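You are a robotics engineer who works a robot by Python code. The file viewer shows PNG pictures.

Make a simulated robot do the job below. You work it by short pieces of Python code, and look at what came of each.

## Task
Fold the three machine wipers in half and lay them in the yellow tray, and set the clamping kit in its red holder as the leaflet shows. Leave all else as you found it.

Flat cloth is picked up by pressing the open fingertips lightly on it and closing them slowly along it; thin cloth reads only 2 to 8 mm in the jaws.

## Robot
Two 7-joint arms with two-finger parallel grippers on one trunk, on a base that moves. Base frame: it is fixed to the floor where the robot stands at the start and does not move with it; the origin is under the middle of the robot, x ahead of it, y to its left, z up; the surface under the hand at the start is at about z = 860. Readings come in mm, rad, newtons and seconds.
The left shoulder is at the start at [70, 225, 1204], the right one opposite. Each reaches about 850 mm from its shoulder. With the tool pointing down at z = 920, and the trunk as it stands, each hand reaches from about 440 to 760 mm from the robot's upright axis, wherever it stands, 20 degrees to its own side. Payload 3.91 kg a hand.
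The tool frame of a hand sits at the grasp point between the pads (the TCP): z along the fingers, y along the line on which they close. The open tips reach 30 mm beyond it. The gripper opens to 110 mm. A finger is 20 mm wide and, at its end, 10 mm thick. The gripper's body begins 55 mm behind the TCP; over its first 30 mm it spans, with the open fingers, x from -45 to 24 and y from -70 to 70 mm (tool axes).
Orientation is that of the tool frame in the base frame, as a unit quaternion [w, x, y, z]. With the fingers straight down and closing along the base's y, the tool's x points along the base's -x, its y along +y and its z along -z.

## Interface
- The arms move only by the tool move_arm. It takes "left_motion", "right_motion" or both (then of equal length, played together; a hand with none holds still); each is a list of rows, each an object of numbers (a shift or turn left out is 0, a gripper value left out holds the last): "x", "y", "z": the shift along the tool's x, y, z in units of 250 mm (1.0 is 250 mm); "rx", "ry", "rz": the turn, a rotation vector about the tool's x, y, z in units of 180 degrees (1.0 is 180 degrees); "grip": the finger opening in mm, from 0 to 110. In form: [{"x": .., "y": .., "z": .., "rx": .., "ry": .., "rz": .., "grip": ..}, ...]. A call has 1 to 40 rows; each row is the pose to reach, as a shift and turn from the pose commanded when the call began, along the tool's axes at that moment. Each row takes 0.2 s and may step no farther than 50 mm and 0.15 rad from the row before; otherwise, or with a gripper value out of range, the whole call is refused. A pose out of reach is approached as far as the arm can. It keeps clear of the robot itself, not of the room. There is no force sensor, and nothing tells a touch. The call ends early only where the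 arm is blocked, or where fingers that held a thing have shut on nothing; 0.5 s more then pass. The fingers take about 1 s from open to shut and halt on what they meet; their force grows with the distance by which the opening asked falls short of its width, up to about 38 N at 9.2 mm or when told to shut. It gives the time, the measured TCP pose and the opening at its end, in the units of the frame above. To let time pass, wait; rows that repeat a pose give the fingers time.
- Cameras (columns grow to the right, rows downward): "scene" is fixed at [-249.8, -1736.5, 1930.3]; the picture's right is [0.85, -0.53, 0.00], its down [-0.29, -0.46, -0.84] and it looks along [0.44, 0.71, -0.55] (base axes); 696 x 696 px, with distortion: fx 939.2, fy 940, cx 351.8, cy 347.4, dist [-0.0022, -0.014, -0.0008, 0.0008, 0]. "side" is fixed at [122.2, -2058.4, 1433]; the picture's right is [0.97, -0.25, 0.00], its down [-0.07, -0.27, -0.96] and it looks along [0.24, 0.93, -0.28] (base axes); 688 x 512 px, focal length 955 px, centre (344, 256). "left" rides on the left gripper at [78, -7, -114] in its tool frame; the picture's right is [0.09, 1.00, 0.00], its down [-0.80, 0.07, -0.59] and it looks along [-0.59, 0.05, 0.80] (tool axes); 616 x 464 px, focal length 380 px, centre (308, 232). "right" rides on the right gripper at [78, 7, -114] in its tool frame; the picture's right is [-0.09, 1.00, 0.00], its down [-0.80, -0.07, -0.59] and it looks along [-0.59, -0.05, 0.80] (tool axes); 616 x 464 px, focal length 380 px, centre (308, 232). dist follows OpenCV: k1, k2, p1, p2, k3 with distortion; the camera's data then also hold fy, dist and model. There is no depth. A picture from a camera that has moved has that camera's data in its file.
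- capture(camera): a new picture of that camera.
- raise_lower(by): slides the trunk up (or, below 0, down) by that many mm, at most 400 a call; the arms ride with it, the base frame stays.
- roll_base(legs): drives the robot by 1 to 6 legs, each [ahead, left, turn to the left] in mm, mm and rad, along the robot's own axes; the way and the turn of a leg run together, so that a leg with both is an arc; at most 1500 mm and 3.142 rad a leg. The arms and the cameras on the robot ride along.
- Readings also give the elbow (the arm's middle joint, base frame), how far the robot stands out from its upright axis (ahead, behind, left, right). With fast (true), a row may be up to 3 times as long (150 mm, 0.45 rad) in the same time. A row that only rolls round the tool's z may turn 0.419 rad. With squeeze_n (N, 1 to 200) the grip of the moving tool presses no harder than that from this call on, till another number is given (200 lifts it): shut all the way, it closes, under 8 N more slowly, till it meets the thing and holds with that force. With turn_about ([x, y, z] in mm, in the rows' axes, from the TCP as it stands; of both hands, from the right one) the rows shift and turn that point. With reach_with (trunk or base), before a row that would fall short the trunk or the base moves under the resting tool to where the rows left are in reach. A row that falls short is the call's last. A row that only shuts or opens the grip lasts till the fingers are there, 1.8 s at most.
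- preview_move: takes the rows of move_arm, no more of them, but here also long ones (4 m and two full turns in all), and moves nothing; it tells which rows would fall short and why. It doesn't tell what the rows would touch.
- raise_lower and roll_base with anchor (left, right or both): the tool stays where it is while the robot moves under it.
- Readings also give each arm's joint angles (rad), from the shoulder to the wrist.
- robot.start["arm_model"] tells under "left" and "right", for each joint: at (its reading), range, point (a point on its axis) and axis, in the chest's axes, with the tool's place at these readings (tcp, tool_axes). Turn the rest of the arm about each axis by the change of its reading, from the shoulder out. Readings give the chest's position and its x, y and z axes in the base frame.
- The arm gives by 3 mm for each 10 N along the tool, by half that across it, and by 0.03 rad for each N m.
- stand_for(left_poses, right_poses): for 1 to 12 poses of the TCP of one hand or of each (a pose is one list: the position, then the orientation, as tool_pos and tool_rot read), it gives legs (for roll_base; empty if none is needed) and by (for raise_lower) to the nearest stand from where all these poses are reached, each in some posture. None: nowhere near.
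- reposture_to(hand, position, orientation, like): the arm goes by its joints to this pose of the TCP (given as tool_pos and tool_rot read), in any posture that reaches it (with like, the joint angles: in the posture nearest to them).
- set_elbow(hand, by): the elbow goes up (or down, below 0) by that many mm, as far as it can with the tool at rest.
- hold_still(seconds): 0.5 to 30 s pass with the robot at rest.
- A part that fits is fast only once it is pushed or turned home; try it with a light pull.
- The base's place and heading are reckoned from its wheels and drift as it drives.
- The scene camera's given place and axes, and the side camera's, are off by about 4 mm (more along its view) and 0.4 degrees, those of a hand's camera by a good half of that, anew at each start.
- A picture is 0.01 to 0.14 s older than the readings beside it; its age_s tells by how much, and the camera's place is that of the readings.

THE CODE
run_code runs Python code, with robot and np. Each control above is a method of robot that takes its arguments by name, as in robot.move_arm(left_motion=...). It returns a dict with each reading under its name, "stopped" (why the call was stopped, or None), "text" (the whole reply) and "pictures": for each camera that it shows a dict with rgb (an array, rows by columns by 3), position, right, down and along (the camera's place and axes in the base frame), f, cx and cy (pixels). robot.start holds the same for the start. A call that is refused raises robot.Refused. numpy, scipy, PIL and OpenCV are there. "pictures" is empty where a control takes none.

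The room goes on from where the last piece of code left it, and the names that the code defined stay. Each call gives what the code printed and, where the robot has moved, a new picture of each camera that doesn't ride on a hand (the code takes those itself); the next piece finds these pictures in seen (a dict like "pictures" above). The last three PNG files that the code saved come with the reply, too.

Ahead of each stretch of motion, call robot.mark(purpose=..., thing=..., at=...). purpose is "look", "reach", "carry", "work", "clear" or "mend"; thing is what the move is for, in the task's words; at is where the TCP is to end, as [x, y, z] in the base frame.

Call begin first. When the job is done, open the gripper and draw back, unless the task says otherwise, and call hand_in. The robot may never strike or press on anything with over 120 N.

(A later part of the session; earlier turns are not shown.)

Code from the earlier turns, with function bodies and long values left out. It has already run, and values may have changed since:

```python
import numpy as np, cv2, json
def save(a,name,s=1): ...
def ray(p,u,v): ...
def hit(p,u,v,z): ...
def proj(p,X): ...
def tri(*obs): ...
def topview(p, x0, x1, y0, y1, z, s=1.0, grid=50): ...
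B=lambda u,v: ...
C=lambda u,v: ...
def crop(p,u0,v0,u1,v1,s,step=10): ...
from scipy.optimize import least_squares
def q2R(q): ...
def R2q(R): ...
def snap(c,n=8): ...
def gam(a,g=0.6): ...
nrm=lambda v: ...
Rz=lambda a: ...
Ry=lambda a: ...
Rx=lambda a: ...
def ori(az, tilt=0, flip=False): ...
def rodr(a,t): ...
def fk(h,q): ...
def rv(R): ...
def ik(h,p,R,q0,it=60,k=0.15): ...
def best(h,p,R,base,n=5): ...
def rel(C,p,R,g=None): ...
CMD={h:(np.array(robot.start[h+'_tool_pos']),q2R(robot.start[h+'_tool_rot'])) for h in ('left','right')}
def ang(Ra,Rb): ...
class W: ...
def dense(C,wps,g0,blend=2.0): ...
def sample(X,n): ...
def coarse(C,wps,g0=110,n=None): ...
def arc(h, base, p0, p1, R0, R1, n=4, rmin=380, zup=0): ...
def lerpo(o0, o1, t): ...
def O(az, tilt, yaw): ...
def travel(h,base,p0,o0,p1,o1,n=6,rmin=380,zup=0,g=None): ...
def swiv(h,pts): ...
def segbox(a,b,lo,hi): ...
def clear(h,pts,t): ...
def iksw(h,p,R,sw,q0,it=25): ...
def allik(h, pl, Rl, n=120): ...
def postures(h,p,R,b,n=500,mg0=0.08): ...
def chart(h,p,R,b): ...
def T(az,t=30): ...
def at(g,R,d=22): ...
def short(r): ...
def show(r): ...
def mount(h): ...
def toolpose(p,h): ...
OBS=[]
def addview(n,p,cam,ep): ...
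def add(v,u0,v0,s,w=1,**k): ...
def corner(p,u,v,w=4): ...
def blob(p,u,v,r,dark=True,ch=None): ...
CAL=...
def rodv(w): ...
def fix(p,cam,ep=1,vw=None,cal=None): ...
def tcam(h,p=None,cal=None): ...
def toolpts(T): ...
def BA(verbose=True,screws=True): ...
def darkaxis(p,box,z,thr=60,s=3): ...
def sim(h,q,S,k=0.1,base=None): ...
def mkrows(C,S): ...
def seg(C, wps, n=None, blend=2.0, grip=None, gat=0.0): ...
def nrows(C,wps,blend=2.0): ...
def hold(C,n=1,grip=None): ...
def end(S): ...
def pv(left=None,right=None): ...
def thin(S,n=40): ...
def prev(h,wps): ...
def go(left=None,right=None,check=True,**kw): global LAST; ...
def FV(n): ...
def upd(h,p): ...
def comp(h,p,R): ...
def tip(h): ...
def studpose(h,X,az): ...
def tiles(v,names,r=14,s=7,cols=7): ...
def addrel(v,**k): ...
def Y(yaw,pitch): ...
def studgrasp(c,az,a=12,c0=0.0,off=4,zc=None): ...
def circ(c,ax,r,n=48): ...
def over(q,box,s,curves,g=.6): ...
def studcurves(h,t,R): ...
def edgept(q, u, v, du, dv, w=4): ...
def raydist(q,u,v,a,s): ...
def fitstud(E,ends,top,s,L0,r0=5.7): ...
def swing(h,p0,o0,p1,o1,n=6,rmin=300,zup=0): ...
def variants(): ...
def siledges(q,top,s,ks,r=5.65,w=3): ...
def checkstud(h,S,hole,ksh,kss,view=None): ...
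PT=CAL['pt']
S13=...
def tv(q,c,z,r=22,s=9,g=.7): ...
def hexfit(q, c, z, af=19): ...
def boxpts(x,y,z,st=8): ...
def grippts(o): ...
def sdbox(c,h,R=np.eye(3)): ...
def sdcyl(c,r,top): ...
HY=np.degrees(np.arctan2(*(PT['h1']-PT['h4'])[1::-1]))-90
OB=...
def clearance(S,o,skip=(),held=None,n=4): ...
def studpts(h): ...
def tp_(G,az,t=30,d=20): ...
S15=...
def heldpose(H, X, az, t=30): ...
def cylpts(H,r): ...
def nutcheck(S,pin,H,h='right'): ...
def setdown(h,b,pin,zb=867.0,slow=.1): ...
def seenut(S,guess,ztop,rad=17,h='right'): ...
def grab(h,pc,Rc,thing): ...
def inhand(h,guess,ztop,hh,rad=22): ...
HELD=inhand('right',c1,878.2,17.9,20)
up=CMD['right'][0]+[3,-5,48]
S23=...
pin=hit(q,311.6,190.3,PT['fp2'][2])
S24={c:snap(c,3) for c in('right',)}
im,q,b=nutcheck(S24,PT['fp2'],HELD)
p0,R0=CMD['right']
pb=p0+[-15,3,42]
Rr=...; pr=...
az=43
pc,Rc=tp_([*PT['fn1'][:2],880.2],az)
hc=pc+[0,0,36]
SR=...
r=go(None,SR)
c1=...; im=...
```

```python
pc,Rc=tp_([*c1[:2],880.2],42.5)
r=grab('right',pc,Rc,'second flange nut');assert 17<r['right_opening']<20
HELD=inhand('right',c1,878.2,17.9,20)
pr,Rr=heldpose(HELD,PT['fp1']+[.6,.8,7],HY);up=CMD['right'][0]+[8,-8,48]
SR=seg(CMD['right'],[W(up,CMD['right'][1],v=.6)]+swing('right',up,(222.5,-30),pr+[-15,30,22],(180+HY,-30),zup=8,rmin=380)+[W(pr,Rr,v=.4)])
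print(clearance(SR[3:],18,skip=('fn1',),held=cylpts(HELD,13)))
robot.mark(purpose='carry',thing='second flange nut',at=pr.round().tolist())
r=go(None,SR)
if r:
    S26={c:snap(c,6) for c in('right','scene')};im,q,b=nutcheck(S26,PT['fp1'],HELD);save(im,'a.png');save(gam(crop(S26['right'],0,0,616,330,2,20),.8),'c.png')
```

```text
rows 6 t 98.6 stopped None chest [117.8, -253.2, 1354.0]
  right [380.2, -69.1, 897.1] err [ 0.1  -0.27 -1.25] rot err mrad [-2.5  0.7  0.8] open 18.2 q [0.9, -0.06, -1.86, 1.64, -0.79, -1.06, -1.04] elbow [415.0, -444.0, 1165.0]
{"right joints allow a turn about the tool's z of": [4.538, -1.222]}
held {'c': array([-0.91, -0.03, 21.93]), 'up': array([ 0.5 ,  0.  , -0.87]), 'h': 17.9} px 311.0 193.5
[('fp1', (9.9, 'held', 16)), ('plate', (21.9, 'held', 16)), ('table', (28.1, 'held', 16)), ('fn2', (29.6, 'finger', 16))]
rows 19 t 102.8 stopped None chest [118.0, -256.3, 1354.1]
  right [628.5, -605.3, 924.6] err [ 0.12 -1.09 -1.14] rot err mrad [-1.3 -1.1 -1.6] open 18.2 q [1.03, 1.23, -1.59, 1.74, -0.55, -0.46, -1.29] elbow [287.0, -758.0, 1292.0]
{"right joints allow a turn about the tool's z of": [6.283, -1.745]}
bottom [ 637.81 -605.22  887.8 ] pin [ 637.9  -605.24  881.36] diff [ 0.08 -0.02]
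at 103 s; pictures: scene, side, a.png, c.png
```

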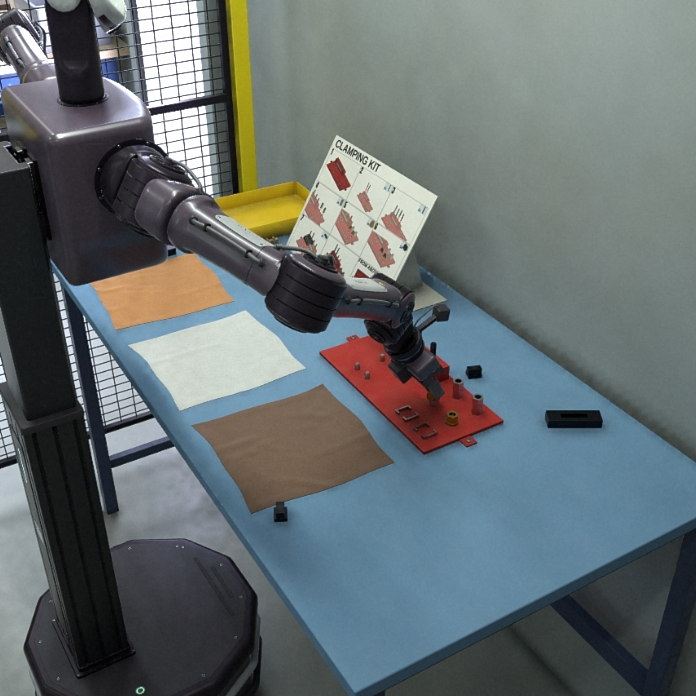

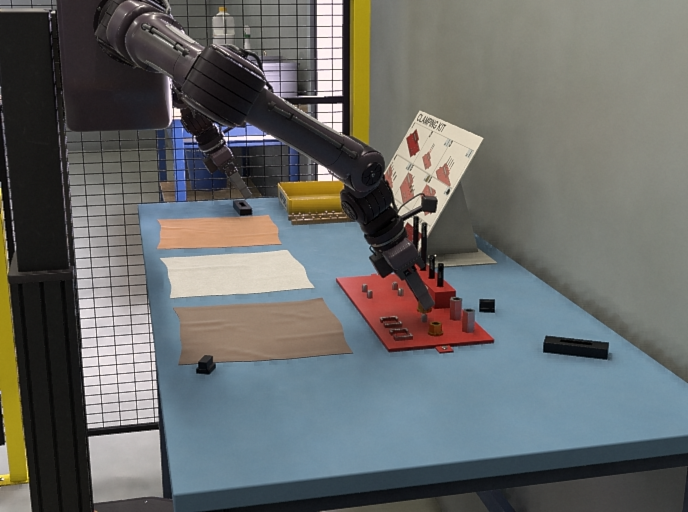

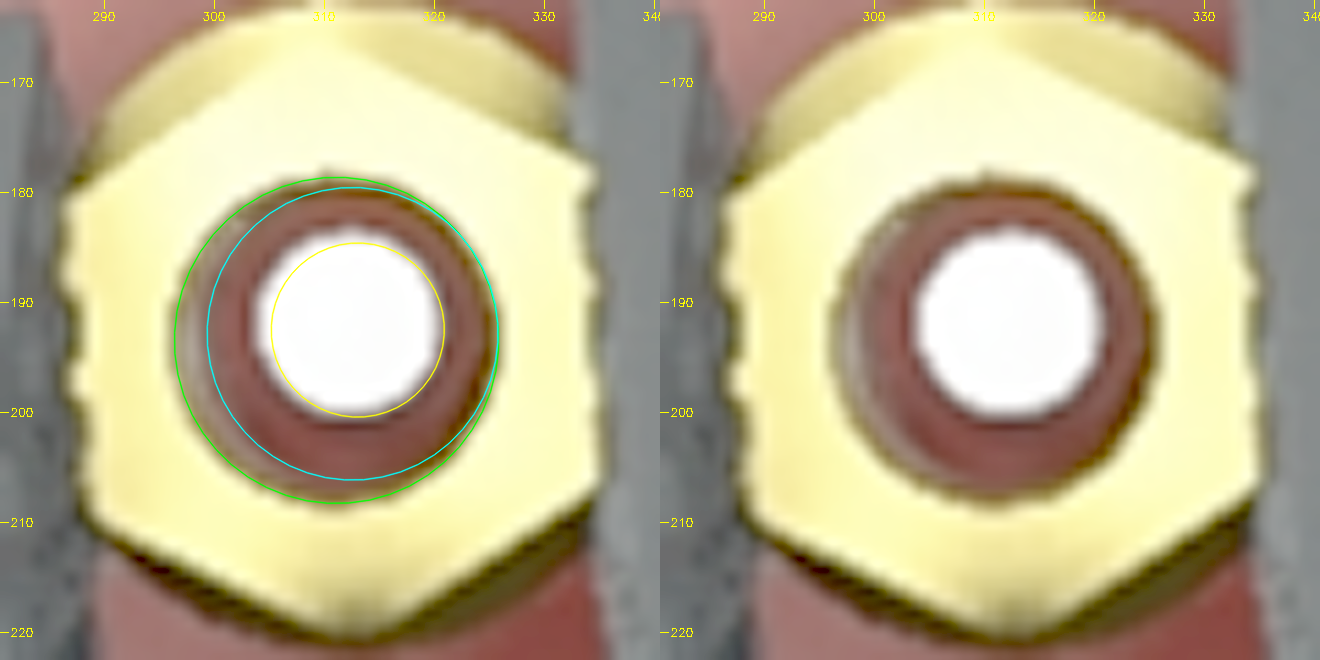

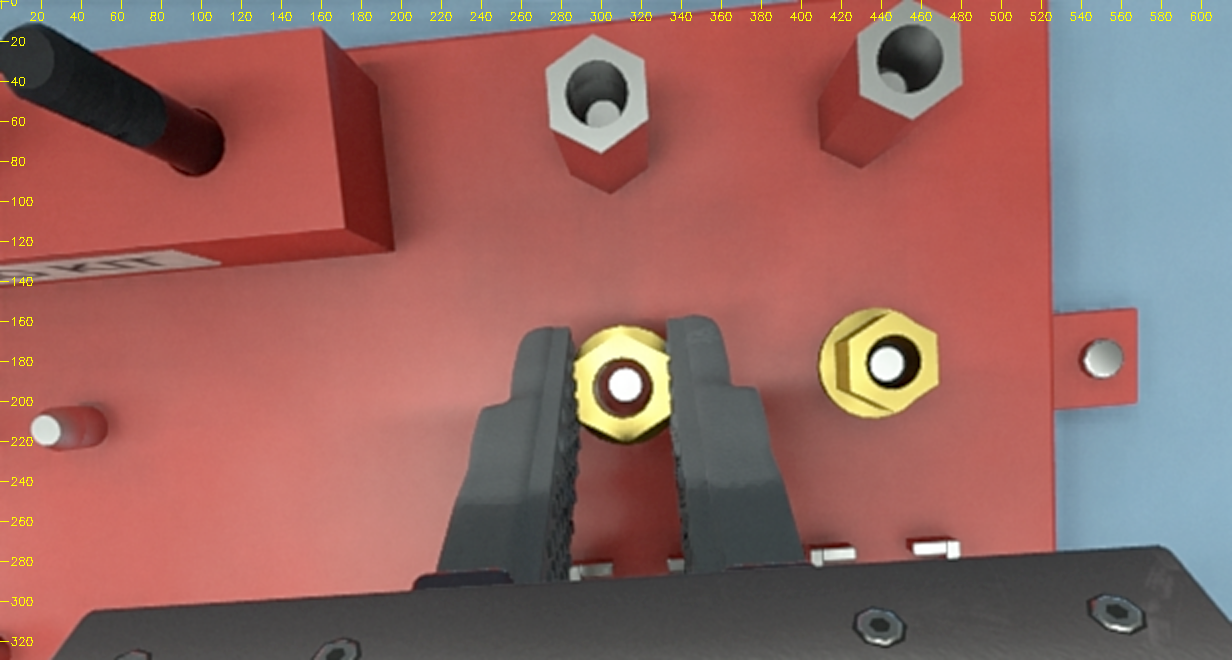

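```python
addview('R26',S26['right'],'right',1);OBS.append(['R26','fp1',312.2,191.8,1]);OBS.append(['R26','s2',*blob(S26['right'],551,178,12,False,ch=2),1]);OBS.append(['R26','cr2',*blob(S26['right'],22,214.5,9,False,ch=2),1])
pin=hit(q,312.2,191.8,PT['fp1'][2]);print(pin-b)
SR=setdown('right',b,pin,867.7)
robot.mark(purpose='carry',thing='second flange nut onto its pin',at=end(SR)[0].round().tolist())
r=go(None,SR)
S27={c:snap(c,3) for c in('right',)};im,q,b=nutcheck(S27,PT['fp1'],HELD)
OB['fn1']=sdcyl(PT['fp1'],13,885)
c=BA();PT=CAL['pt'];print({n:PT[n] for n in('cf1','cf2','cr1','cr2','fp1','fp2','pFR')})
addview('R13',S13['right'],'right',1)
f2=lambda v,X,Y_:(FV(v),X/2-.5,Y_/2-.5)
for o in[(f2('R17',391,22),f2('R20',157,45),f2('R13',828,426)),(f2('R17',443,37),f2('R20',210,59),f2('R13',862,441)),(f2('R17',367,134),f2('R20',136,156),f2('R13',787,471))]: print(tri(*o))
save(np.hstack([im[:,:660],gam(topview(FV('R17'),740,800,-590,-530,879,11,10),.5)[:660,:660]]),'a.png')
save(np.hstack([gam(topview(FV(v),555,605,-700,-575,872.5,6,10),.8)[:300,:750] for v in('R2','R5')]),'b.png')
save(np.hstack([gam(topview(fix(S26['scene'],'scene'),215,285,-750,-680,879,9,10),.5)[:630,:630],gam(topview(fix(S15['side'],'side'),215,285,-750,-680,879,9,10),.5)[:630,:630]]),'c.png')
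```

```text
[ 0.43  0.31 -6.44]
rows 5 t 104.1 stopped None chest [118.2, -256.3, 1354.2]
  right [629.3, -604.4, 905.1] err [ 0.49 -0.5  -0.54] rot err mrad [ 0.7 -1.1 -1.1] open 18.2 q [1.0, 1.19, -1.61, 1.69, -0.49, -0.46, -1.31] elbow [292.0, -753.0, 1283.0]
{"right joints allow a turn about the tool's z of": [6.283, -1.745]}
bottom [ 638.64 -604.36  868.3 ] pin [ 637.9  -605.24  881.36] diff [-0.75 -0.89]
rms 0.24 big [('sd', 'co1', [-0.1, -1.5]), ('right', 'sc0', [0.2, 1.4]), ('right', 'f1', [-0.3, -0.9])]
left [-0.17  2.03  4.7  -1.22 -0.19 -1.67] sd [0.15 0.32 0.42 1.23 0.87 0.62]
right [-0.4  -1.45  2.   -0.41 -4.44 -2.82] sd [0.13 0.31 0.42 1.05 0.7  0.73]
scene [ 4.19 -1.36  0.18 -0.75  0.84  2.28] sd [2.49 2.36 2.06 1.27 1.33 1.2 ]
side [ 5.73 -2.82 -2.37 -1.42 -2.23 -2.02] sd [1.65 1.61 2.18 0.88 0.92 1.17]
ep {0: array([ 0.75, -0.06,  1.66])} tool [ 24.62 -65.46  24.86  45.39  56.23  29.96   9.68]
{'cf1': array([ 582.36, -425.74,  881.84]), 'cf2': array([ 581.69, -462.62,  881.8 ]), 'cr1': array([ 641.15, -426.69,  881.88]), 'cr2': array([ 640.62, -463.28,  881.93]), 'fp1': array([ 638.32, -604.92,  881.29]), 'fp2': array([ 637.37, -665.13,  881.36]), 'pFR': array([ 545.09, -707.71,  866.69])}
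(array([ 787.07, -557.79,  880.33]), [0.4, 0.1, 0.4])
(array([ 782.71, -569.95,  879.59]), [0.4, 0.2, 0.2])
(array([ 761.73, -548.32,  880.47]), [0.3, 0.2, 0.4])
at 104 s; pictures: scene, side, a.png, b.png, c.png
```

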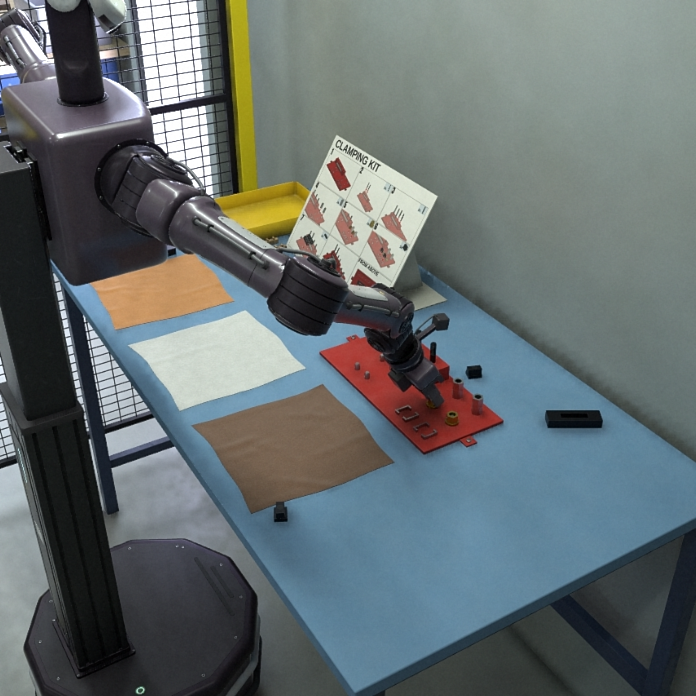

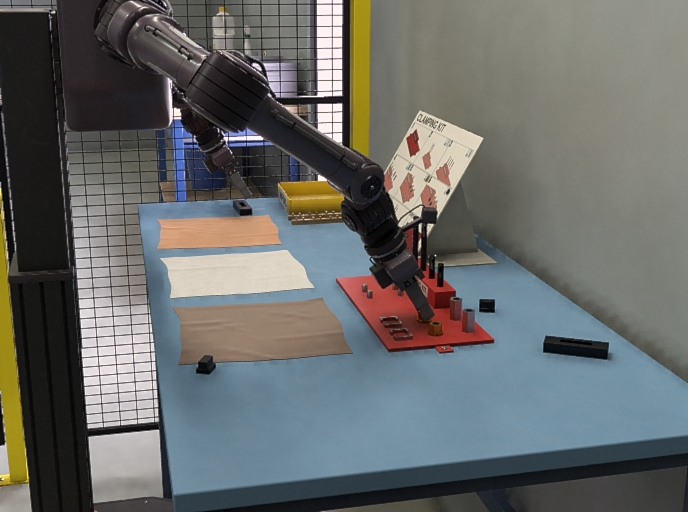

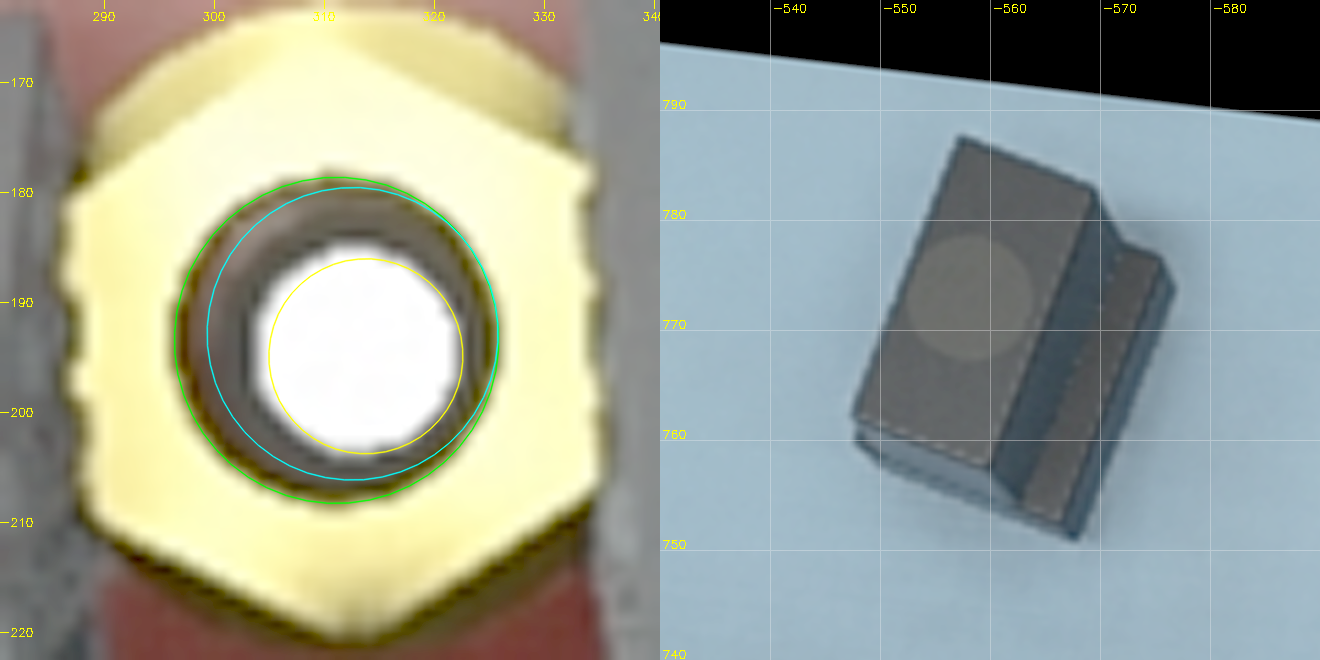

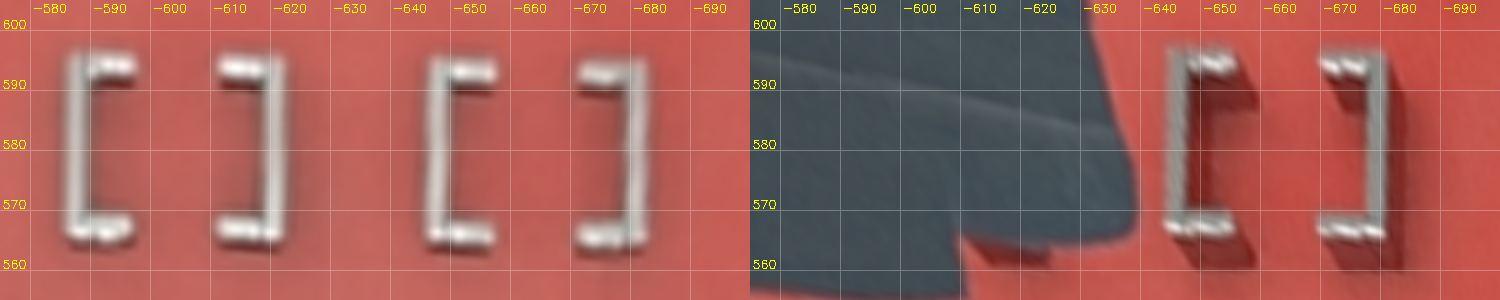

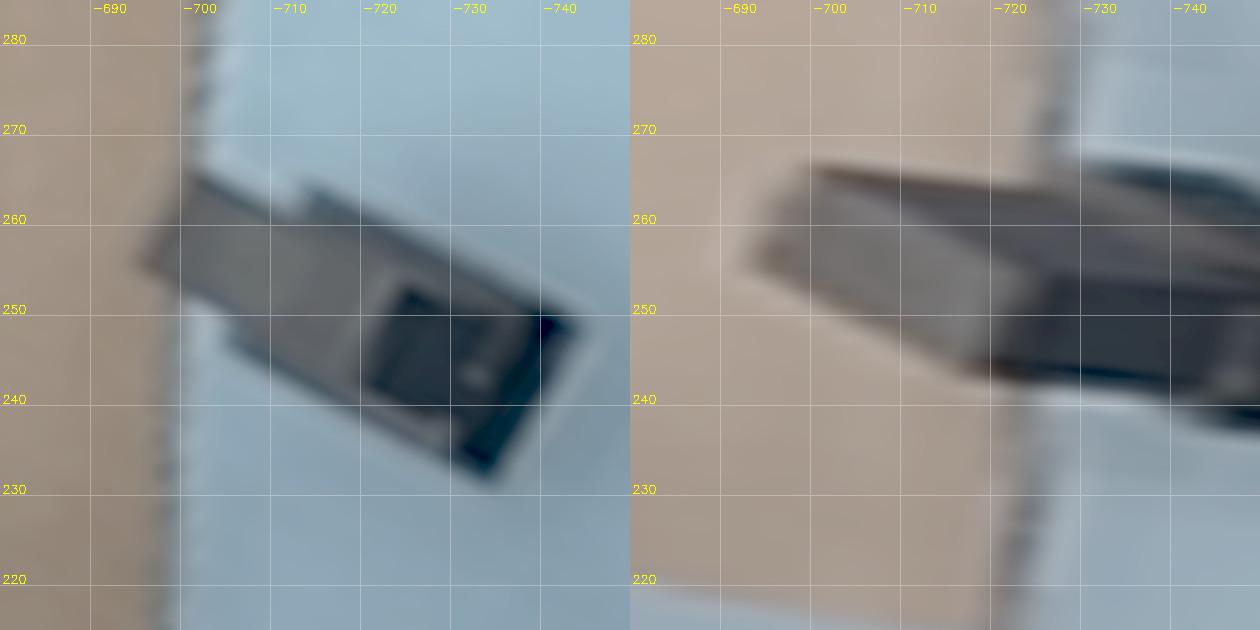

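```python
FR1=np.array([580.6,-604.1,872.5]);FR2=np.array([579.7,-664.2,872.5])
T2=np.array([772.4,-559,880.2]);T1=np.array([254,-711,880.2])
OB.update(T1=sdcyl(T1,17,880.5),T2=sdcyl(T2,17,880.5))
p0,R0=CMD['right'];pb=p0+[-5,0,50]
def trial(items):
    w=[W(pb,R0,v=.6)];p=pb;o=(180+HY,-30)
    for X,az,t_,F,azp in items:
        pc,Rc=tp_([*X[:2],882.2],az,t_);hc=pc+[0,0,45]
        w+=swing('right',p,o,hc,(180+az,-t_),zup=15,rmin=0,n=3)+[W(pc,Rc),W(hc,Rc)]
        pr,Rr=tp_([*F[:2],889],azp,t_);hr=pr+[0,0,45]
        w+=swing('right',hc,(180+az,-t_),hr,(180+azp,-t_),zup=10,rmin=0,n=3)+[W(pr,Rr),W(hr,Rr)];p=hr;o=(180+azp,-t_)
    return w
for it in([(T2,-20.5,30,FR1,89)],[(T2,-20.5,30,FR1,-91)],[(T2,69.5,30,FR1,-1)],[(T1,-28,30,FR1,-1)],[(T1,-28,18,FR1,-1)],[(T1,-118,30,FR1,-91)],[(T1,62,30,FR1,89)]):
    w=trial(it);print([(i[1],i[2],i[4]) for i in it],nrows(CMD['right'],w),prev('right',w)[:170])
```

```text
[(-20.5, 30, 89)] 26 OK
[(-20.5, 30, -91)] 21 OK
[(69.5, 30, -1)] 26 OK
[(-28, 30, -1)] 25 OK
[(-28, 18, -1)] 24 OK
[(-118, 30, -91)] 31 OK
[(62, 30, 89)] 25 OK
at 104 s; pictures: scene, side
```

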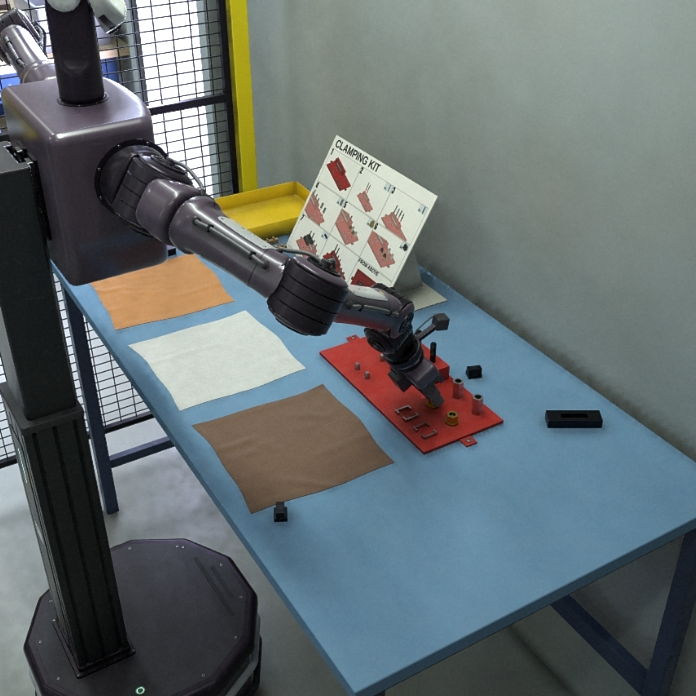

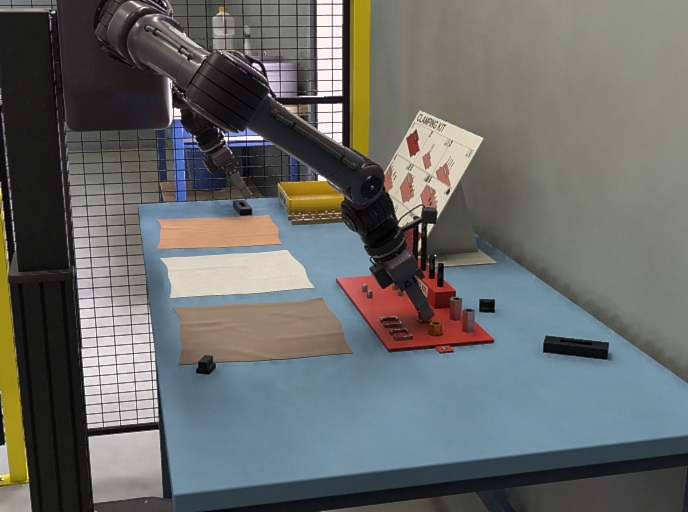

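```python
az=69.5;pc,Rc=tp_([*T2[:2],882.2],az);hc=pc+[0,0,38];pb=p0+[-3,-3,52]
SR=hold(CMD['right'],1,42)+seg(CMD['right'],[W(pb,R0,v=.6),W((700,-625,985),Y(215,-30)),W(hc+[-8,-12,18],Rc),W(hc,Rc,v=.6)],blend=2)
print(len(SR),clearance(SR[1:]+seg(end(SR),[W(pc,Rc)]),42,n=7))
t_=pv(None,SR+seg(end(SR),[W(pc,Rc)]));print(t_)
```

```text
15 [('T2', (5.0, 'finger', 16)), ('table', (8.2, 'finger', 17)), ('fn1', (8.3, 'finger', 1)), ('plate', (14.1, 'finger', 1)), ('fn2', (15.8, 'finger', 1)), ('block', (16.1, 'finger', 16)), ('fp1', (16.4, 'finger', 1))]
OK
at 104 s; pictures: scene, side
```

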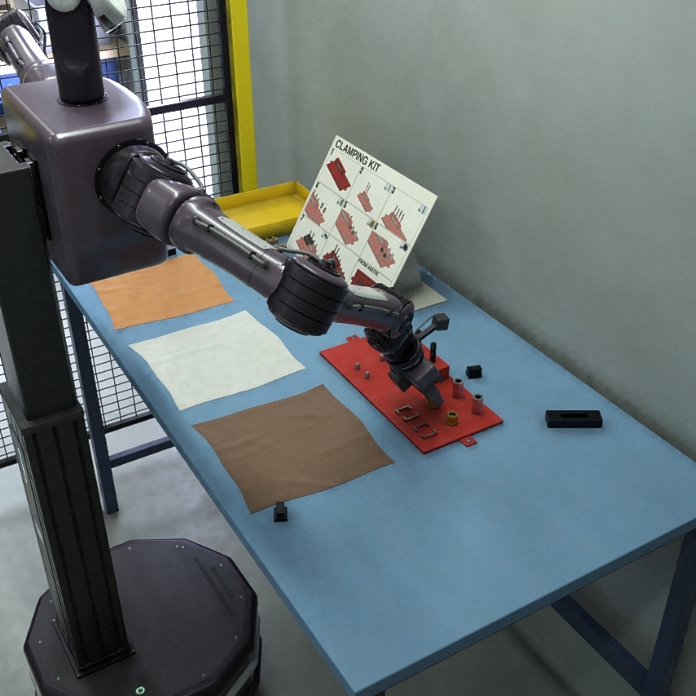

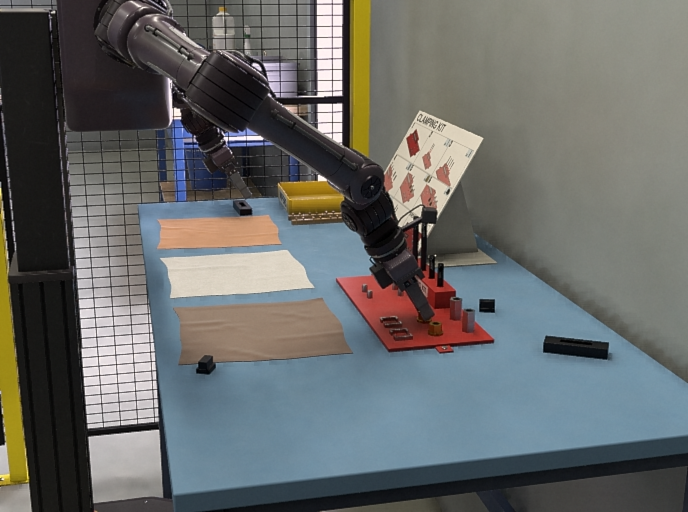

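```python
robot.mark(purpose='reach',thing='T-nut',at=pc.round().tolist())
r=go(None,SR)
def rect(c,hd,L,Wd,z=None):
    c=np.array([c[0],c[1],c[2] if z is None else z]);return np.array([c+Rz(hd)@[a*L/2,b*Wd/2,0] for a,b in((1,1),(1,-1),(-1,-1),(-1,1),(1,1))])
def rectfit(q,c,hd,L,Wd,z,sides=(0,1,2,3),w=4,fs=True,frac=.7):
    # sides: 0 +long end, 1 -long end, 2 +side, 3 -side
    x=np.array([c[0],c[1],hd,L,Wd],float)
    for it in range(3):
        pts=[]
        for sd_ in sides:
            n=Rz(x[2])@([1,0,0],[-1,0,0],[0,1,0],[0,-1,0])[sd_];tn=np.cross([0,0,1],n);hn,ht=(x[3]/2,x[4]/2) if sd_<2 else (x[4]/2,x[3]/2)
            for k in np.linspace(-frac,frac,9):
                X=np.array([x[0],x[1],z])+n*hn+tn*ht*k;a=proj(q,X);d=proj(q,X+n)-a
                pts.append((sd_,hit(q,*edgept(q,a[0],a[1],d[0],d[1],w if it==0 else 2),z)))
        def res(y):
            return np.r_[[((X[:2]-y[:2])@(Rz(y[2])@([1,0,0],[-1,0,0],[0,1,0],[0,-1,0])[s_])[:2]-(y[3] if s_<2 else y[4])/2)/.15 for s_,X in pts],(y[3]-L)/(1 if fs else .05),(y[4]-Wd)/(1 if fs else .05),(y[:2]-c[:2])/3]
        s=least_squares(res,x,loss='soft_l1');x=s.x
    return x,np.sqrt(np.mean(s.fun[:-4]**2))*.15
if r:
    S28={c:snap(c,8) for c in('right',)};upd('right',S28['right']);q=fix(S28['right'],'right')
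    x,e=rectfit(q,T2,-20.5,27.7,22,867.3);print(x,e)
    save(over(q,(230,130,400,260),7,[(rect(x,x[2],x[3],x[4],867.3),(0,255,0)),(rect(x,x[2],x[3],13.5,880.2),(255,255,0))],.5),'a.png')
```

```text
rows 15 t 108.6 stopped None chest [119.3, -255.8, 1354.1]
  right [769.2, -569.3, 937.2] err [ 0.3  -0.93 -0.32] rot err mrad [ 0.6  2.2 -2.5] open 42.1 q [1.32, 0.51, -1.91, 0.5, -0.84, 0.74, -2.54] elbow [445.0, -613.0, 1281.0]
{"right joints allow a turn about the tool's z of": [5.76, -1.222]}
[ 771.97 -559.02  -21.31   28.97   22.03] 0.23915207114210016
at 109 s; pictures: scene, side, a.png
```

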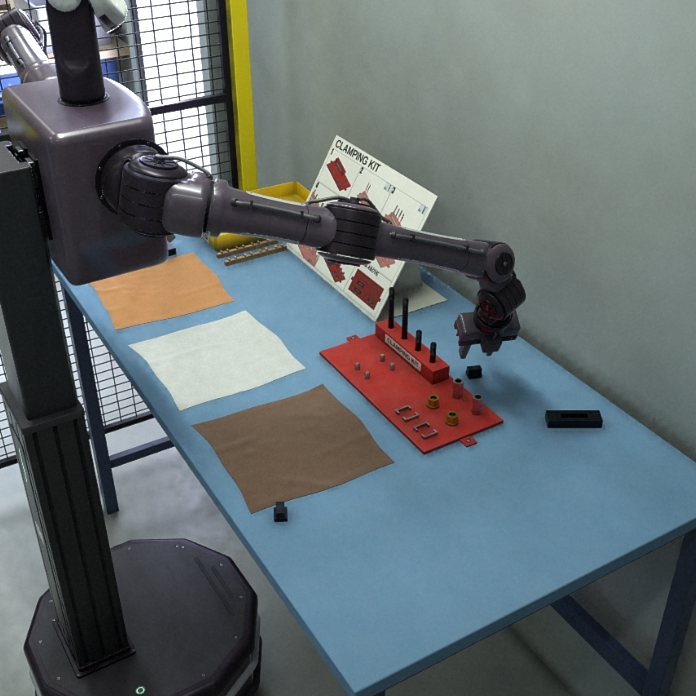

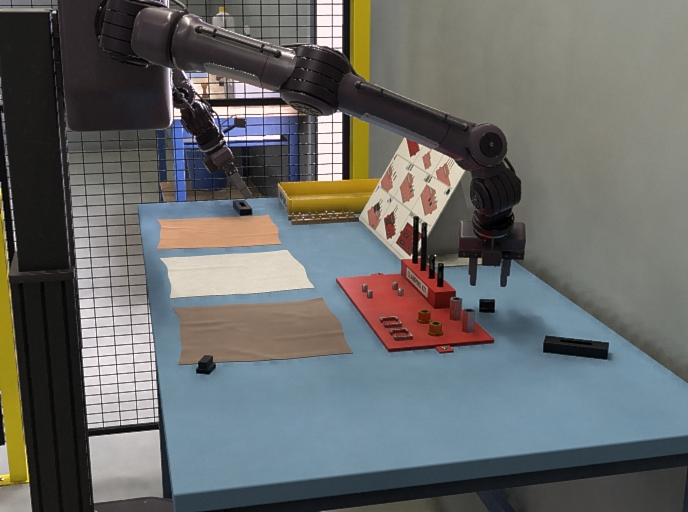

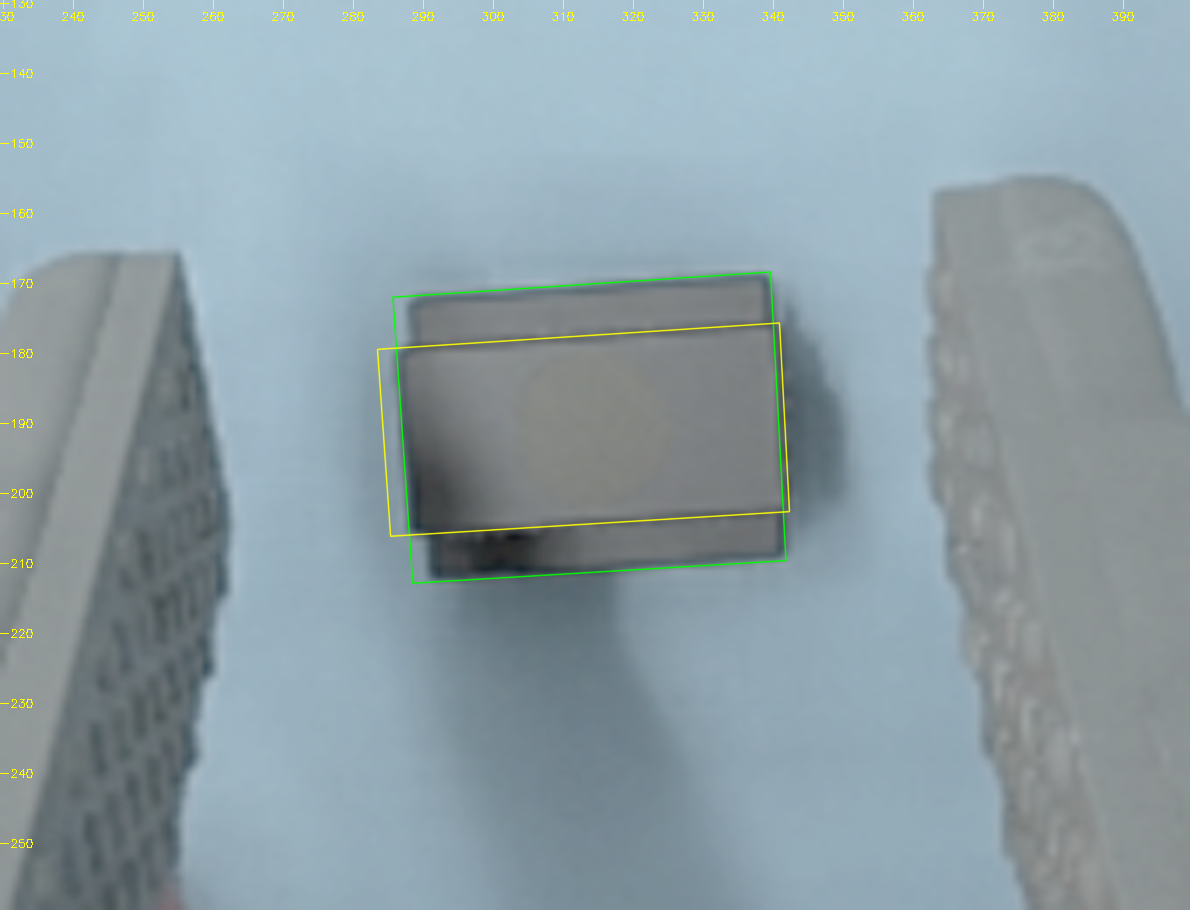

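```python
c1=np.array([772.4,-559.2,880.2]);pc,Rc=tp_([*c1[:2],882.0],68.7)
r=grab('right',pc,Rc,'T-nut');assert 25<r['right_opening']<29
def inhandT(c,hd):
    s=snap('right',6);t,R=upd('right',s);q=fix(s,'right');x,e=rectfit(q,c,hd,27.5,22,867.3,sides=(2,3),frac=.55);print('fit',x,e)
    cc=R.T@(np.array([x[0],x[1],880.2])-t);cc[1]=0
    H=dict(c=cc,up=R.T@[0,0,1],h=19.9,ax=R.T@(Rz(x[2])@[1,0,0]));print(H)
    return H,over(q,(255,140,370,245),6,[(rect(t+R@cc,x[2],27.5,22,867.3),(0,255,0)),(rect(t+R@cc,x[2],27.5,13.5),(255,255,0))],.5)
HELD,im=inhandT(c1,-21.3);save(im,'b.png')
pr,Rr=heldpose(HELD,FR1+[0,0,5],HY);up=CMD['right'][0]+[-3,-8,62]
SR=seg(CMD['right'],[W(up,CMD['right'][1],v=.6),W((680,-610,980),Y(215,-30)),W(pr+[20,0,25],Rr),W(pr,Rr,v=.4)])
print(clearance(SR[2:],27,skip=('T2',),held=cylpts(HELD,17.5),n=6))
robot.mark(purpose='carry',thing='T-nut',at=pr.round().tolist())
r=go(None,SR)
def Tcheck(S,F):
    t,R=upd('right',S['right']);q=fix(S['right'],'right');c=t+R@HELD['c'];u=R@HELD['up'];b=c-u*HELD['h'];a=R@HELD['ax'];hd=np.degrees(np.arctan2(a[1],a[0]))
    print('bottom',b,'frame',F,'diff',(F-b)[:2],'heading',hd%180,'want',(HY+90)%180)
    cur=[(rect(b+7*u,hd,27.5,22),(0,255,0))]+[(rect(F_,HY+90,36,30),(255,255,0)) for F_ in(FR1,FR2)]+[(rect(F_,HY+90,30,24),(0,255,255)) for F_ in(FR1,FR2)]
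    return cur,q,b
if r:
    S29={c:snap(c,6) for c in('right',)};cur,q,b=Tcheck(S29,FR1);save(over(q,(250,125,490,250),6,cur,.7),'a.png')
```

```text
rows 6 t 110.9 stopped None chest [119.1, -255.7, 1354.1]
  right [769.2, -568.1, 898.3] err [ 0.32 -0.73 -0.75] rot err mrad [-4.   2.3  2. ] open 27.2 q [1.23, 0.39, -2.02, 0.3, -0.69, 0.86, -2.45] elbow [449.0, -580.0, 1251.0]
{"right joints allow a turn about the tool's z of": [5.411, -1.222]}
fit [ 772.21 -559.69  -21.72   27.5    22.03] 0.20632525698101709
{'c': array([-1.23,  0.  , 20.74]), 'up': array([ 0.5 ,  0.  , -0.87]), 'h': 19.9, 'ax': array([-0.01,  1.  , -0.  ])}
[('plate', (11.0, 'held', 13)), ('table', (17.2, 'held', 13)), ('fn1', (18.2, 'held', 11)), ('fp1', (24.4, 'held', 10)), ('co2', (27.4, 'held', 7)), ('block', (34.1, 'finger', 1))]
rows 15 t 115.0 stopped None chest [117.7, -256.4, 1354.1]
  right [571.8, -604.9, 914.9] err [ 0.4  -0.98 -1.13] rot err mrad [-3.9  2.3  4.7] open 27.2 q [0.9, 1.35, -1.57, 1.89, -0.44, -0.52, -1.34] elbow [251.0, -770.0, 1300.0]
{"right joints allow a turn about the tool's z of": [4.363, -1.745]}
bottom [ 580.08 -604.94  876.99] frame [ 580.6 -604.1  872.5] diff [0.52 0.84] heading 88.51289130400266 want 88.94675706794679
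at 115 s; pictures: scene, side, b.png, a.png
```

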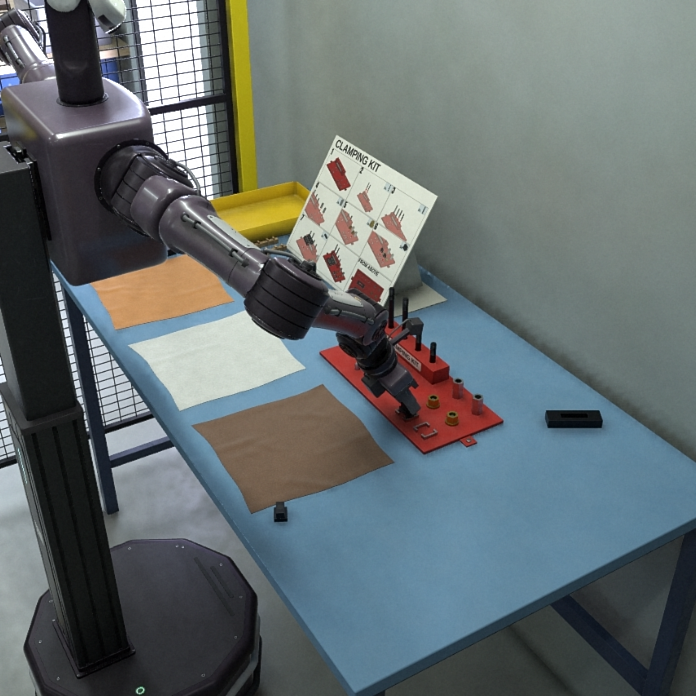

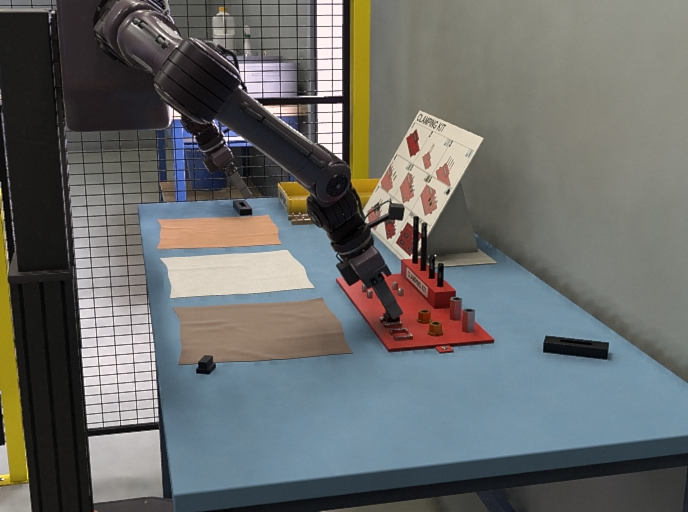

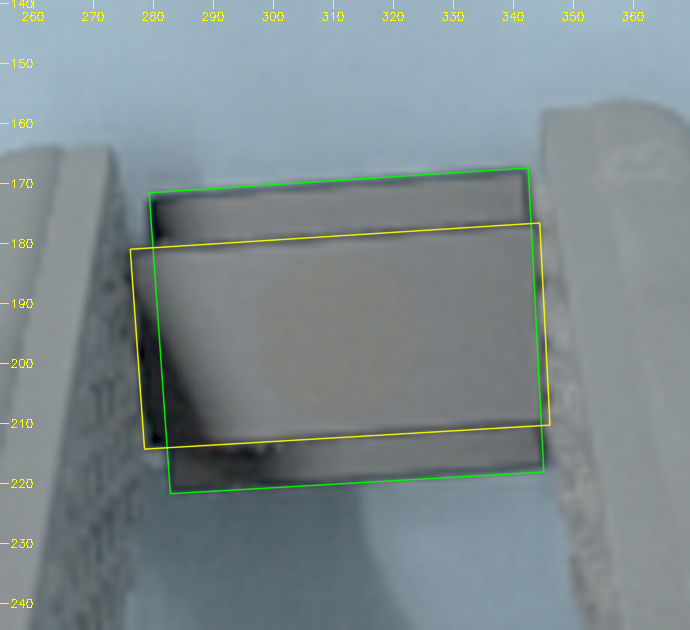

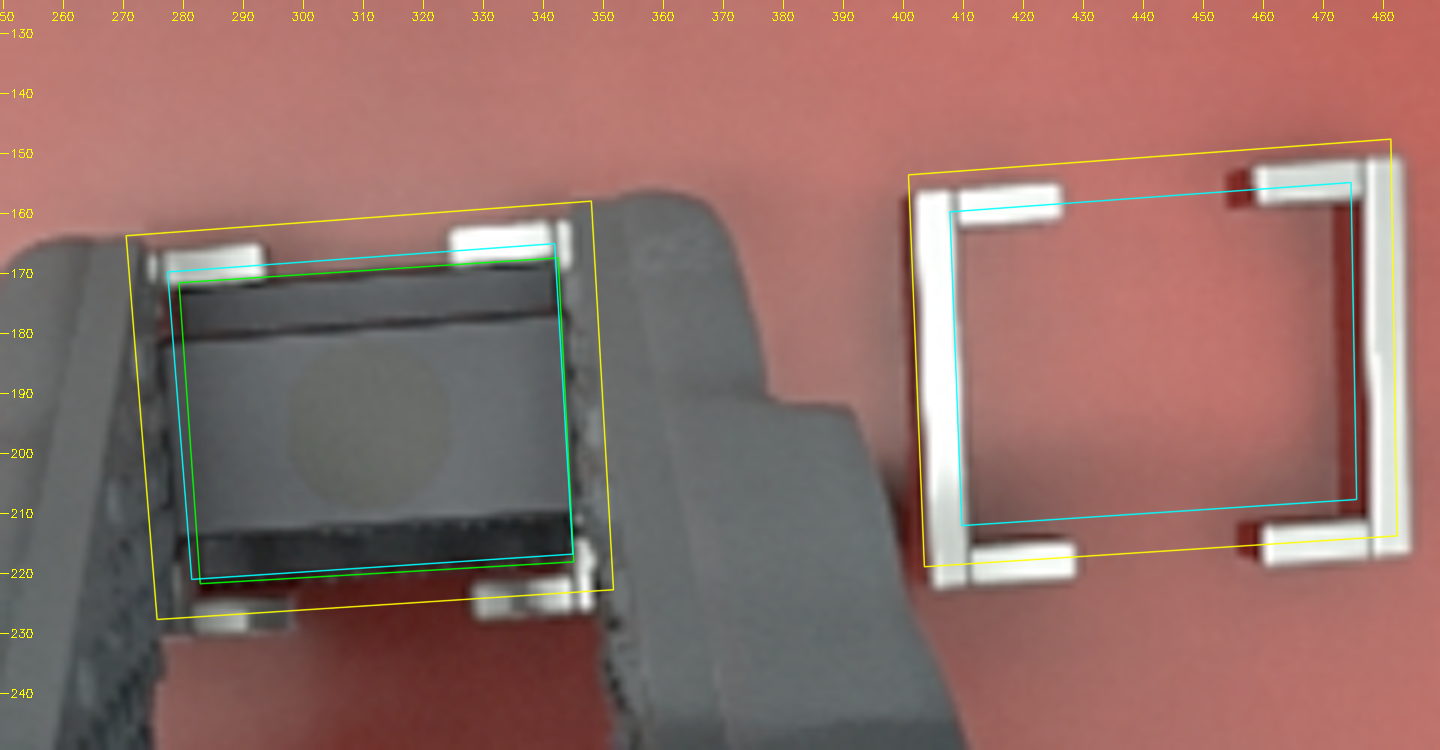

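```python
for z in(872.5,874): print(z,hit(q,311.1,196.1,z),hit(q,443.6,186.2,z))
F1=hit(q,311.1,196.1,874);F2=hit(q,443.6,186.2,874);print(F1-b,np.linalg.norm(F1-F2))
p0,R0=CMD['right'];d=np.r_[(F1-b)[:2],0];Rn=Rz(.4)@R0;pn=p0+R0@HELD['c']-Rn@HELD['c']
SR=seg(CMD['right'],[W(pn+d+[0,0,-1],Rn,v=.04),W(pn+d+[0,0,867.6-b[2]],Rn,v=.08)],blend=1)
robot.mark(purpose='carry',thing='T-nut into its frame',at=end(SR)[0].round().tolist())
r=go(None,SR)
FR1,FR2=F1,F2
S30={c:snap(c,4) for c in('right','side')};cur,q,b=Tcheck(S30,FR1);save(np.hstack([over(q,(250,125,380,250),6,cur,.7),gam(crop(S30['side'],370,295,425,345,15))]),'a.png')
```

```text
872.5 [ 579.33 -603.92  872.5 ] [ 578.53 -664.99  872.5 ]
874 [ 579.36 -603.98  874.  ] [ 578.57 -664.53  874.  ]
[-0.71  0.96 -2.99] 60.55522965965936
rows 5 t 116.4 stopped None chest [117.7, -256.4, 1354.1]
  right [571.2, -603.1, 906.3] err [ 0.52 -0.08 -0.34] rot err mrad [-2.   0.3 -1.7] open 27.2 q [0.88, 1.33, -1.58, 1.88, -0.41, -0.52, -1.35] elbow [254.0, -768.9, 1296.0]
{"right joints allow a turn about the tool's z of": [4.363, -1.745]}
bottom [ 579.68 -603.09  868.49] frame [ 579.36 -603.98  874.  ] diff [-0.32 -0.89] heading 88.5671581824584 want 88.94675706794679
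at 116 s; pictures: scene, side, a.png
```

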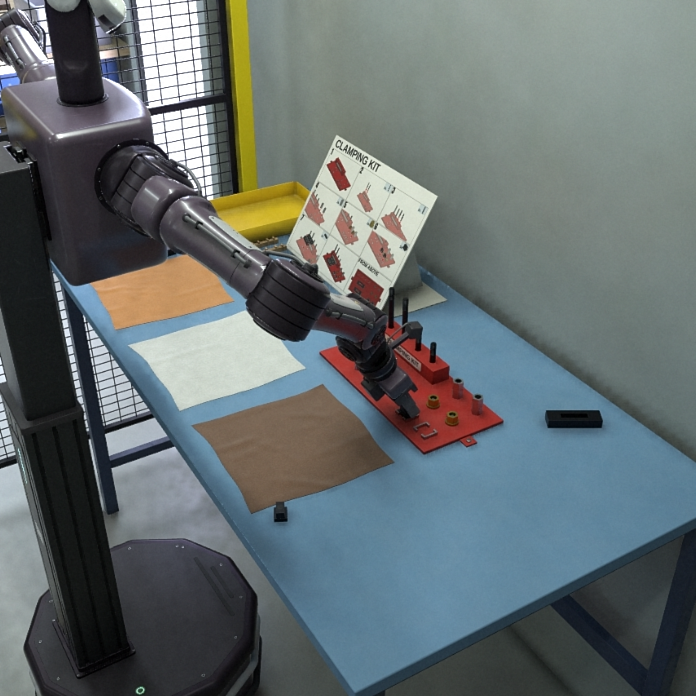

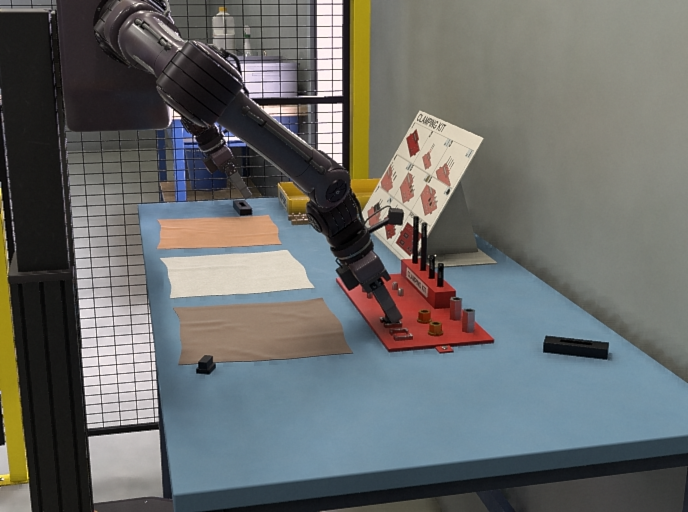

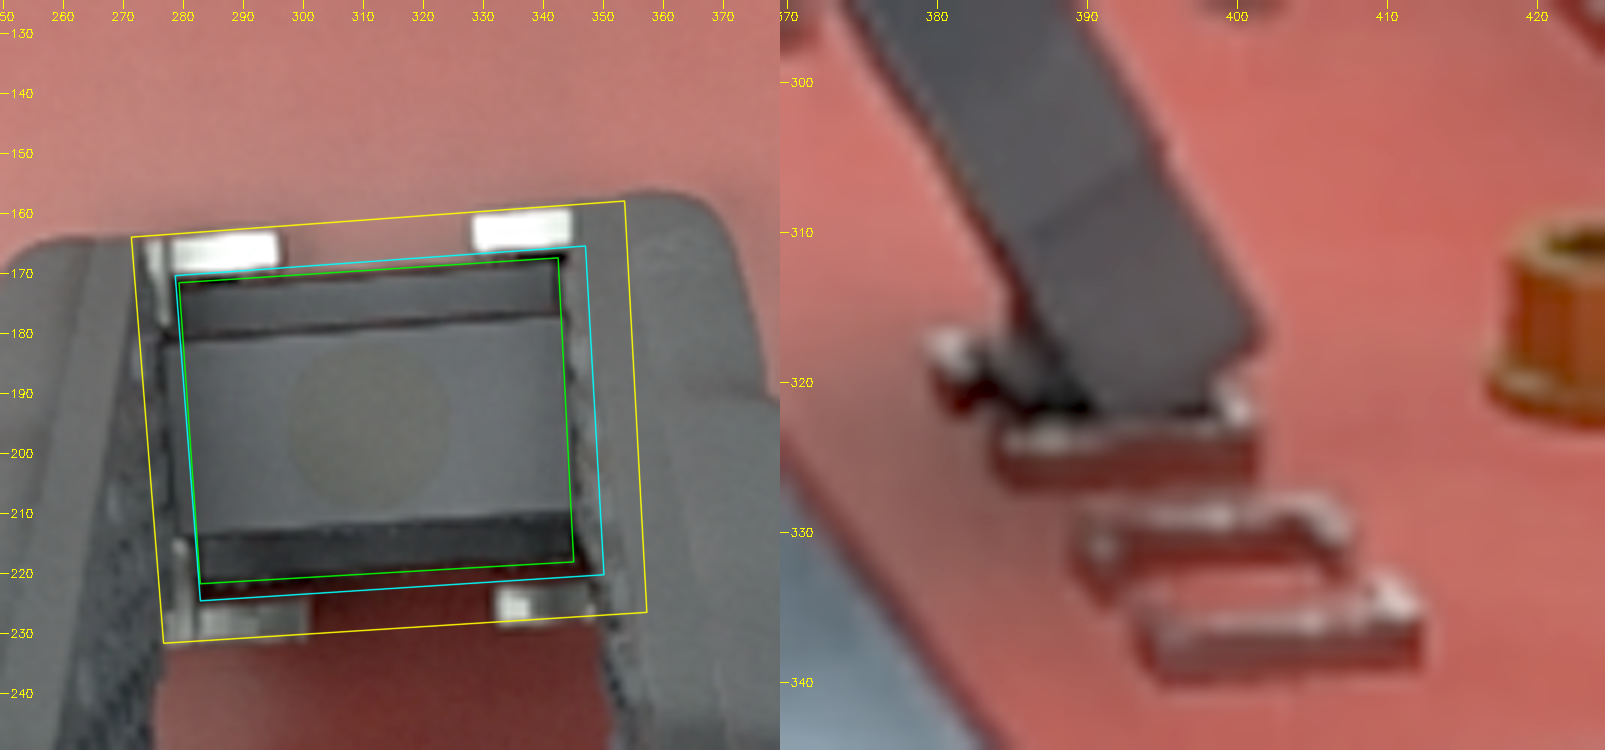

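```python
OB['T2']=sdcyl(FR1,17,887)
p0,R0=CMD['right'];az=-28;pc,Rc=tp_([*T1[:2],882.],az);hc=pc+[0,0,38];pb=p0+[-14,0,38]
SR=hold(CMD['right'],1,44)+seg(CMD['right'],[W(pb,R0,v=.6)]+swing('right',pb,(180+HY,-30),hc,(180+az,-30),zup=12,rmin=0))
print(clearance(SR[1:],44))
robot.mark(purpose='reach',thing='second T-nut',at=pc.round().tolist())
r=go(None,SR)
if r:
    S31={c:snap(c,8) for c in('right',)};upd('right',S31['right']);q=fix(S31['right'],'right')
    x,e=rectfit(q,T1,62,27.7,22,867.3,w=6);print(x,e)
    save(over(q,(230,130,400,260),7,[(rect(x,x[2],x[3],x[4],867.3),(0,255,0)),(rect(x,x[2],x[3],13.5,880.2),(255,255,0))],.5),'a.png')
```

```text
[('T2', (5.2, 'finger', 1)), ('plate', (14.8, 'finger', 1)), ('table', (21.0, 'finger', 1)), ('T1', (26.6, 'finger', 11))]
rows 12 t 119.9 stopped None chest [115.8, -256.5, 1353.6]
  right [244.8, -707.5, 937.0] err [-0.37 -1.19 -0.32] rot err mrad [0.4 2.6 5.5] open 44.3 q [0.49, 1.94, -2.22, 2.28, 0.7, -0.43, -1.59] elbow [129.0, -767.0, 1431.0]
{"right joints allow a turn about the tool's z of": [4.887, -1.396]}
[ 254.69 -709.91   62.53   29.83   22.14] 0.22590957096449557
at 120 s; pictures: scene, side, a.png
```

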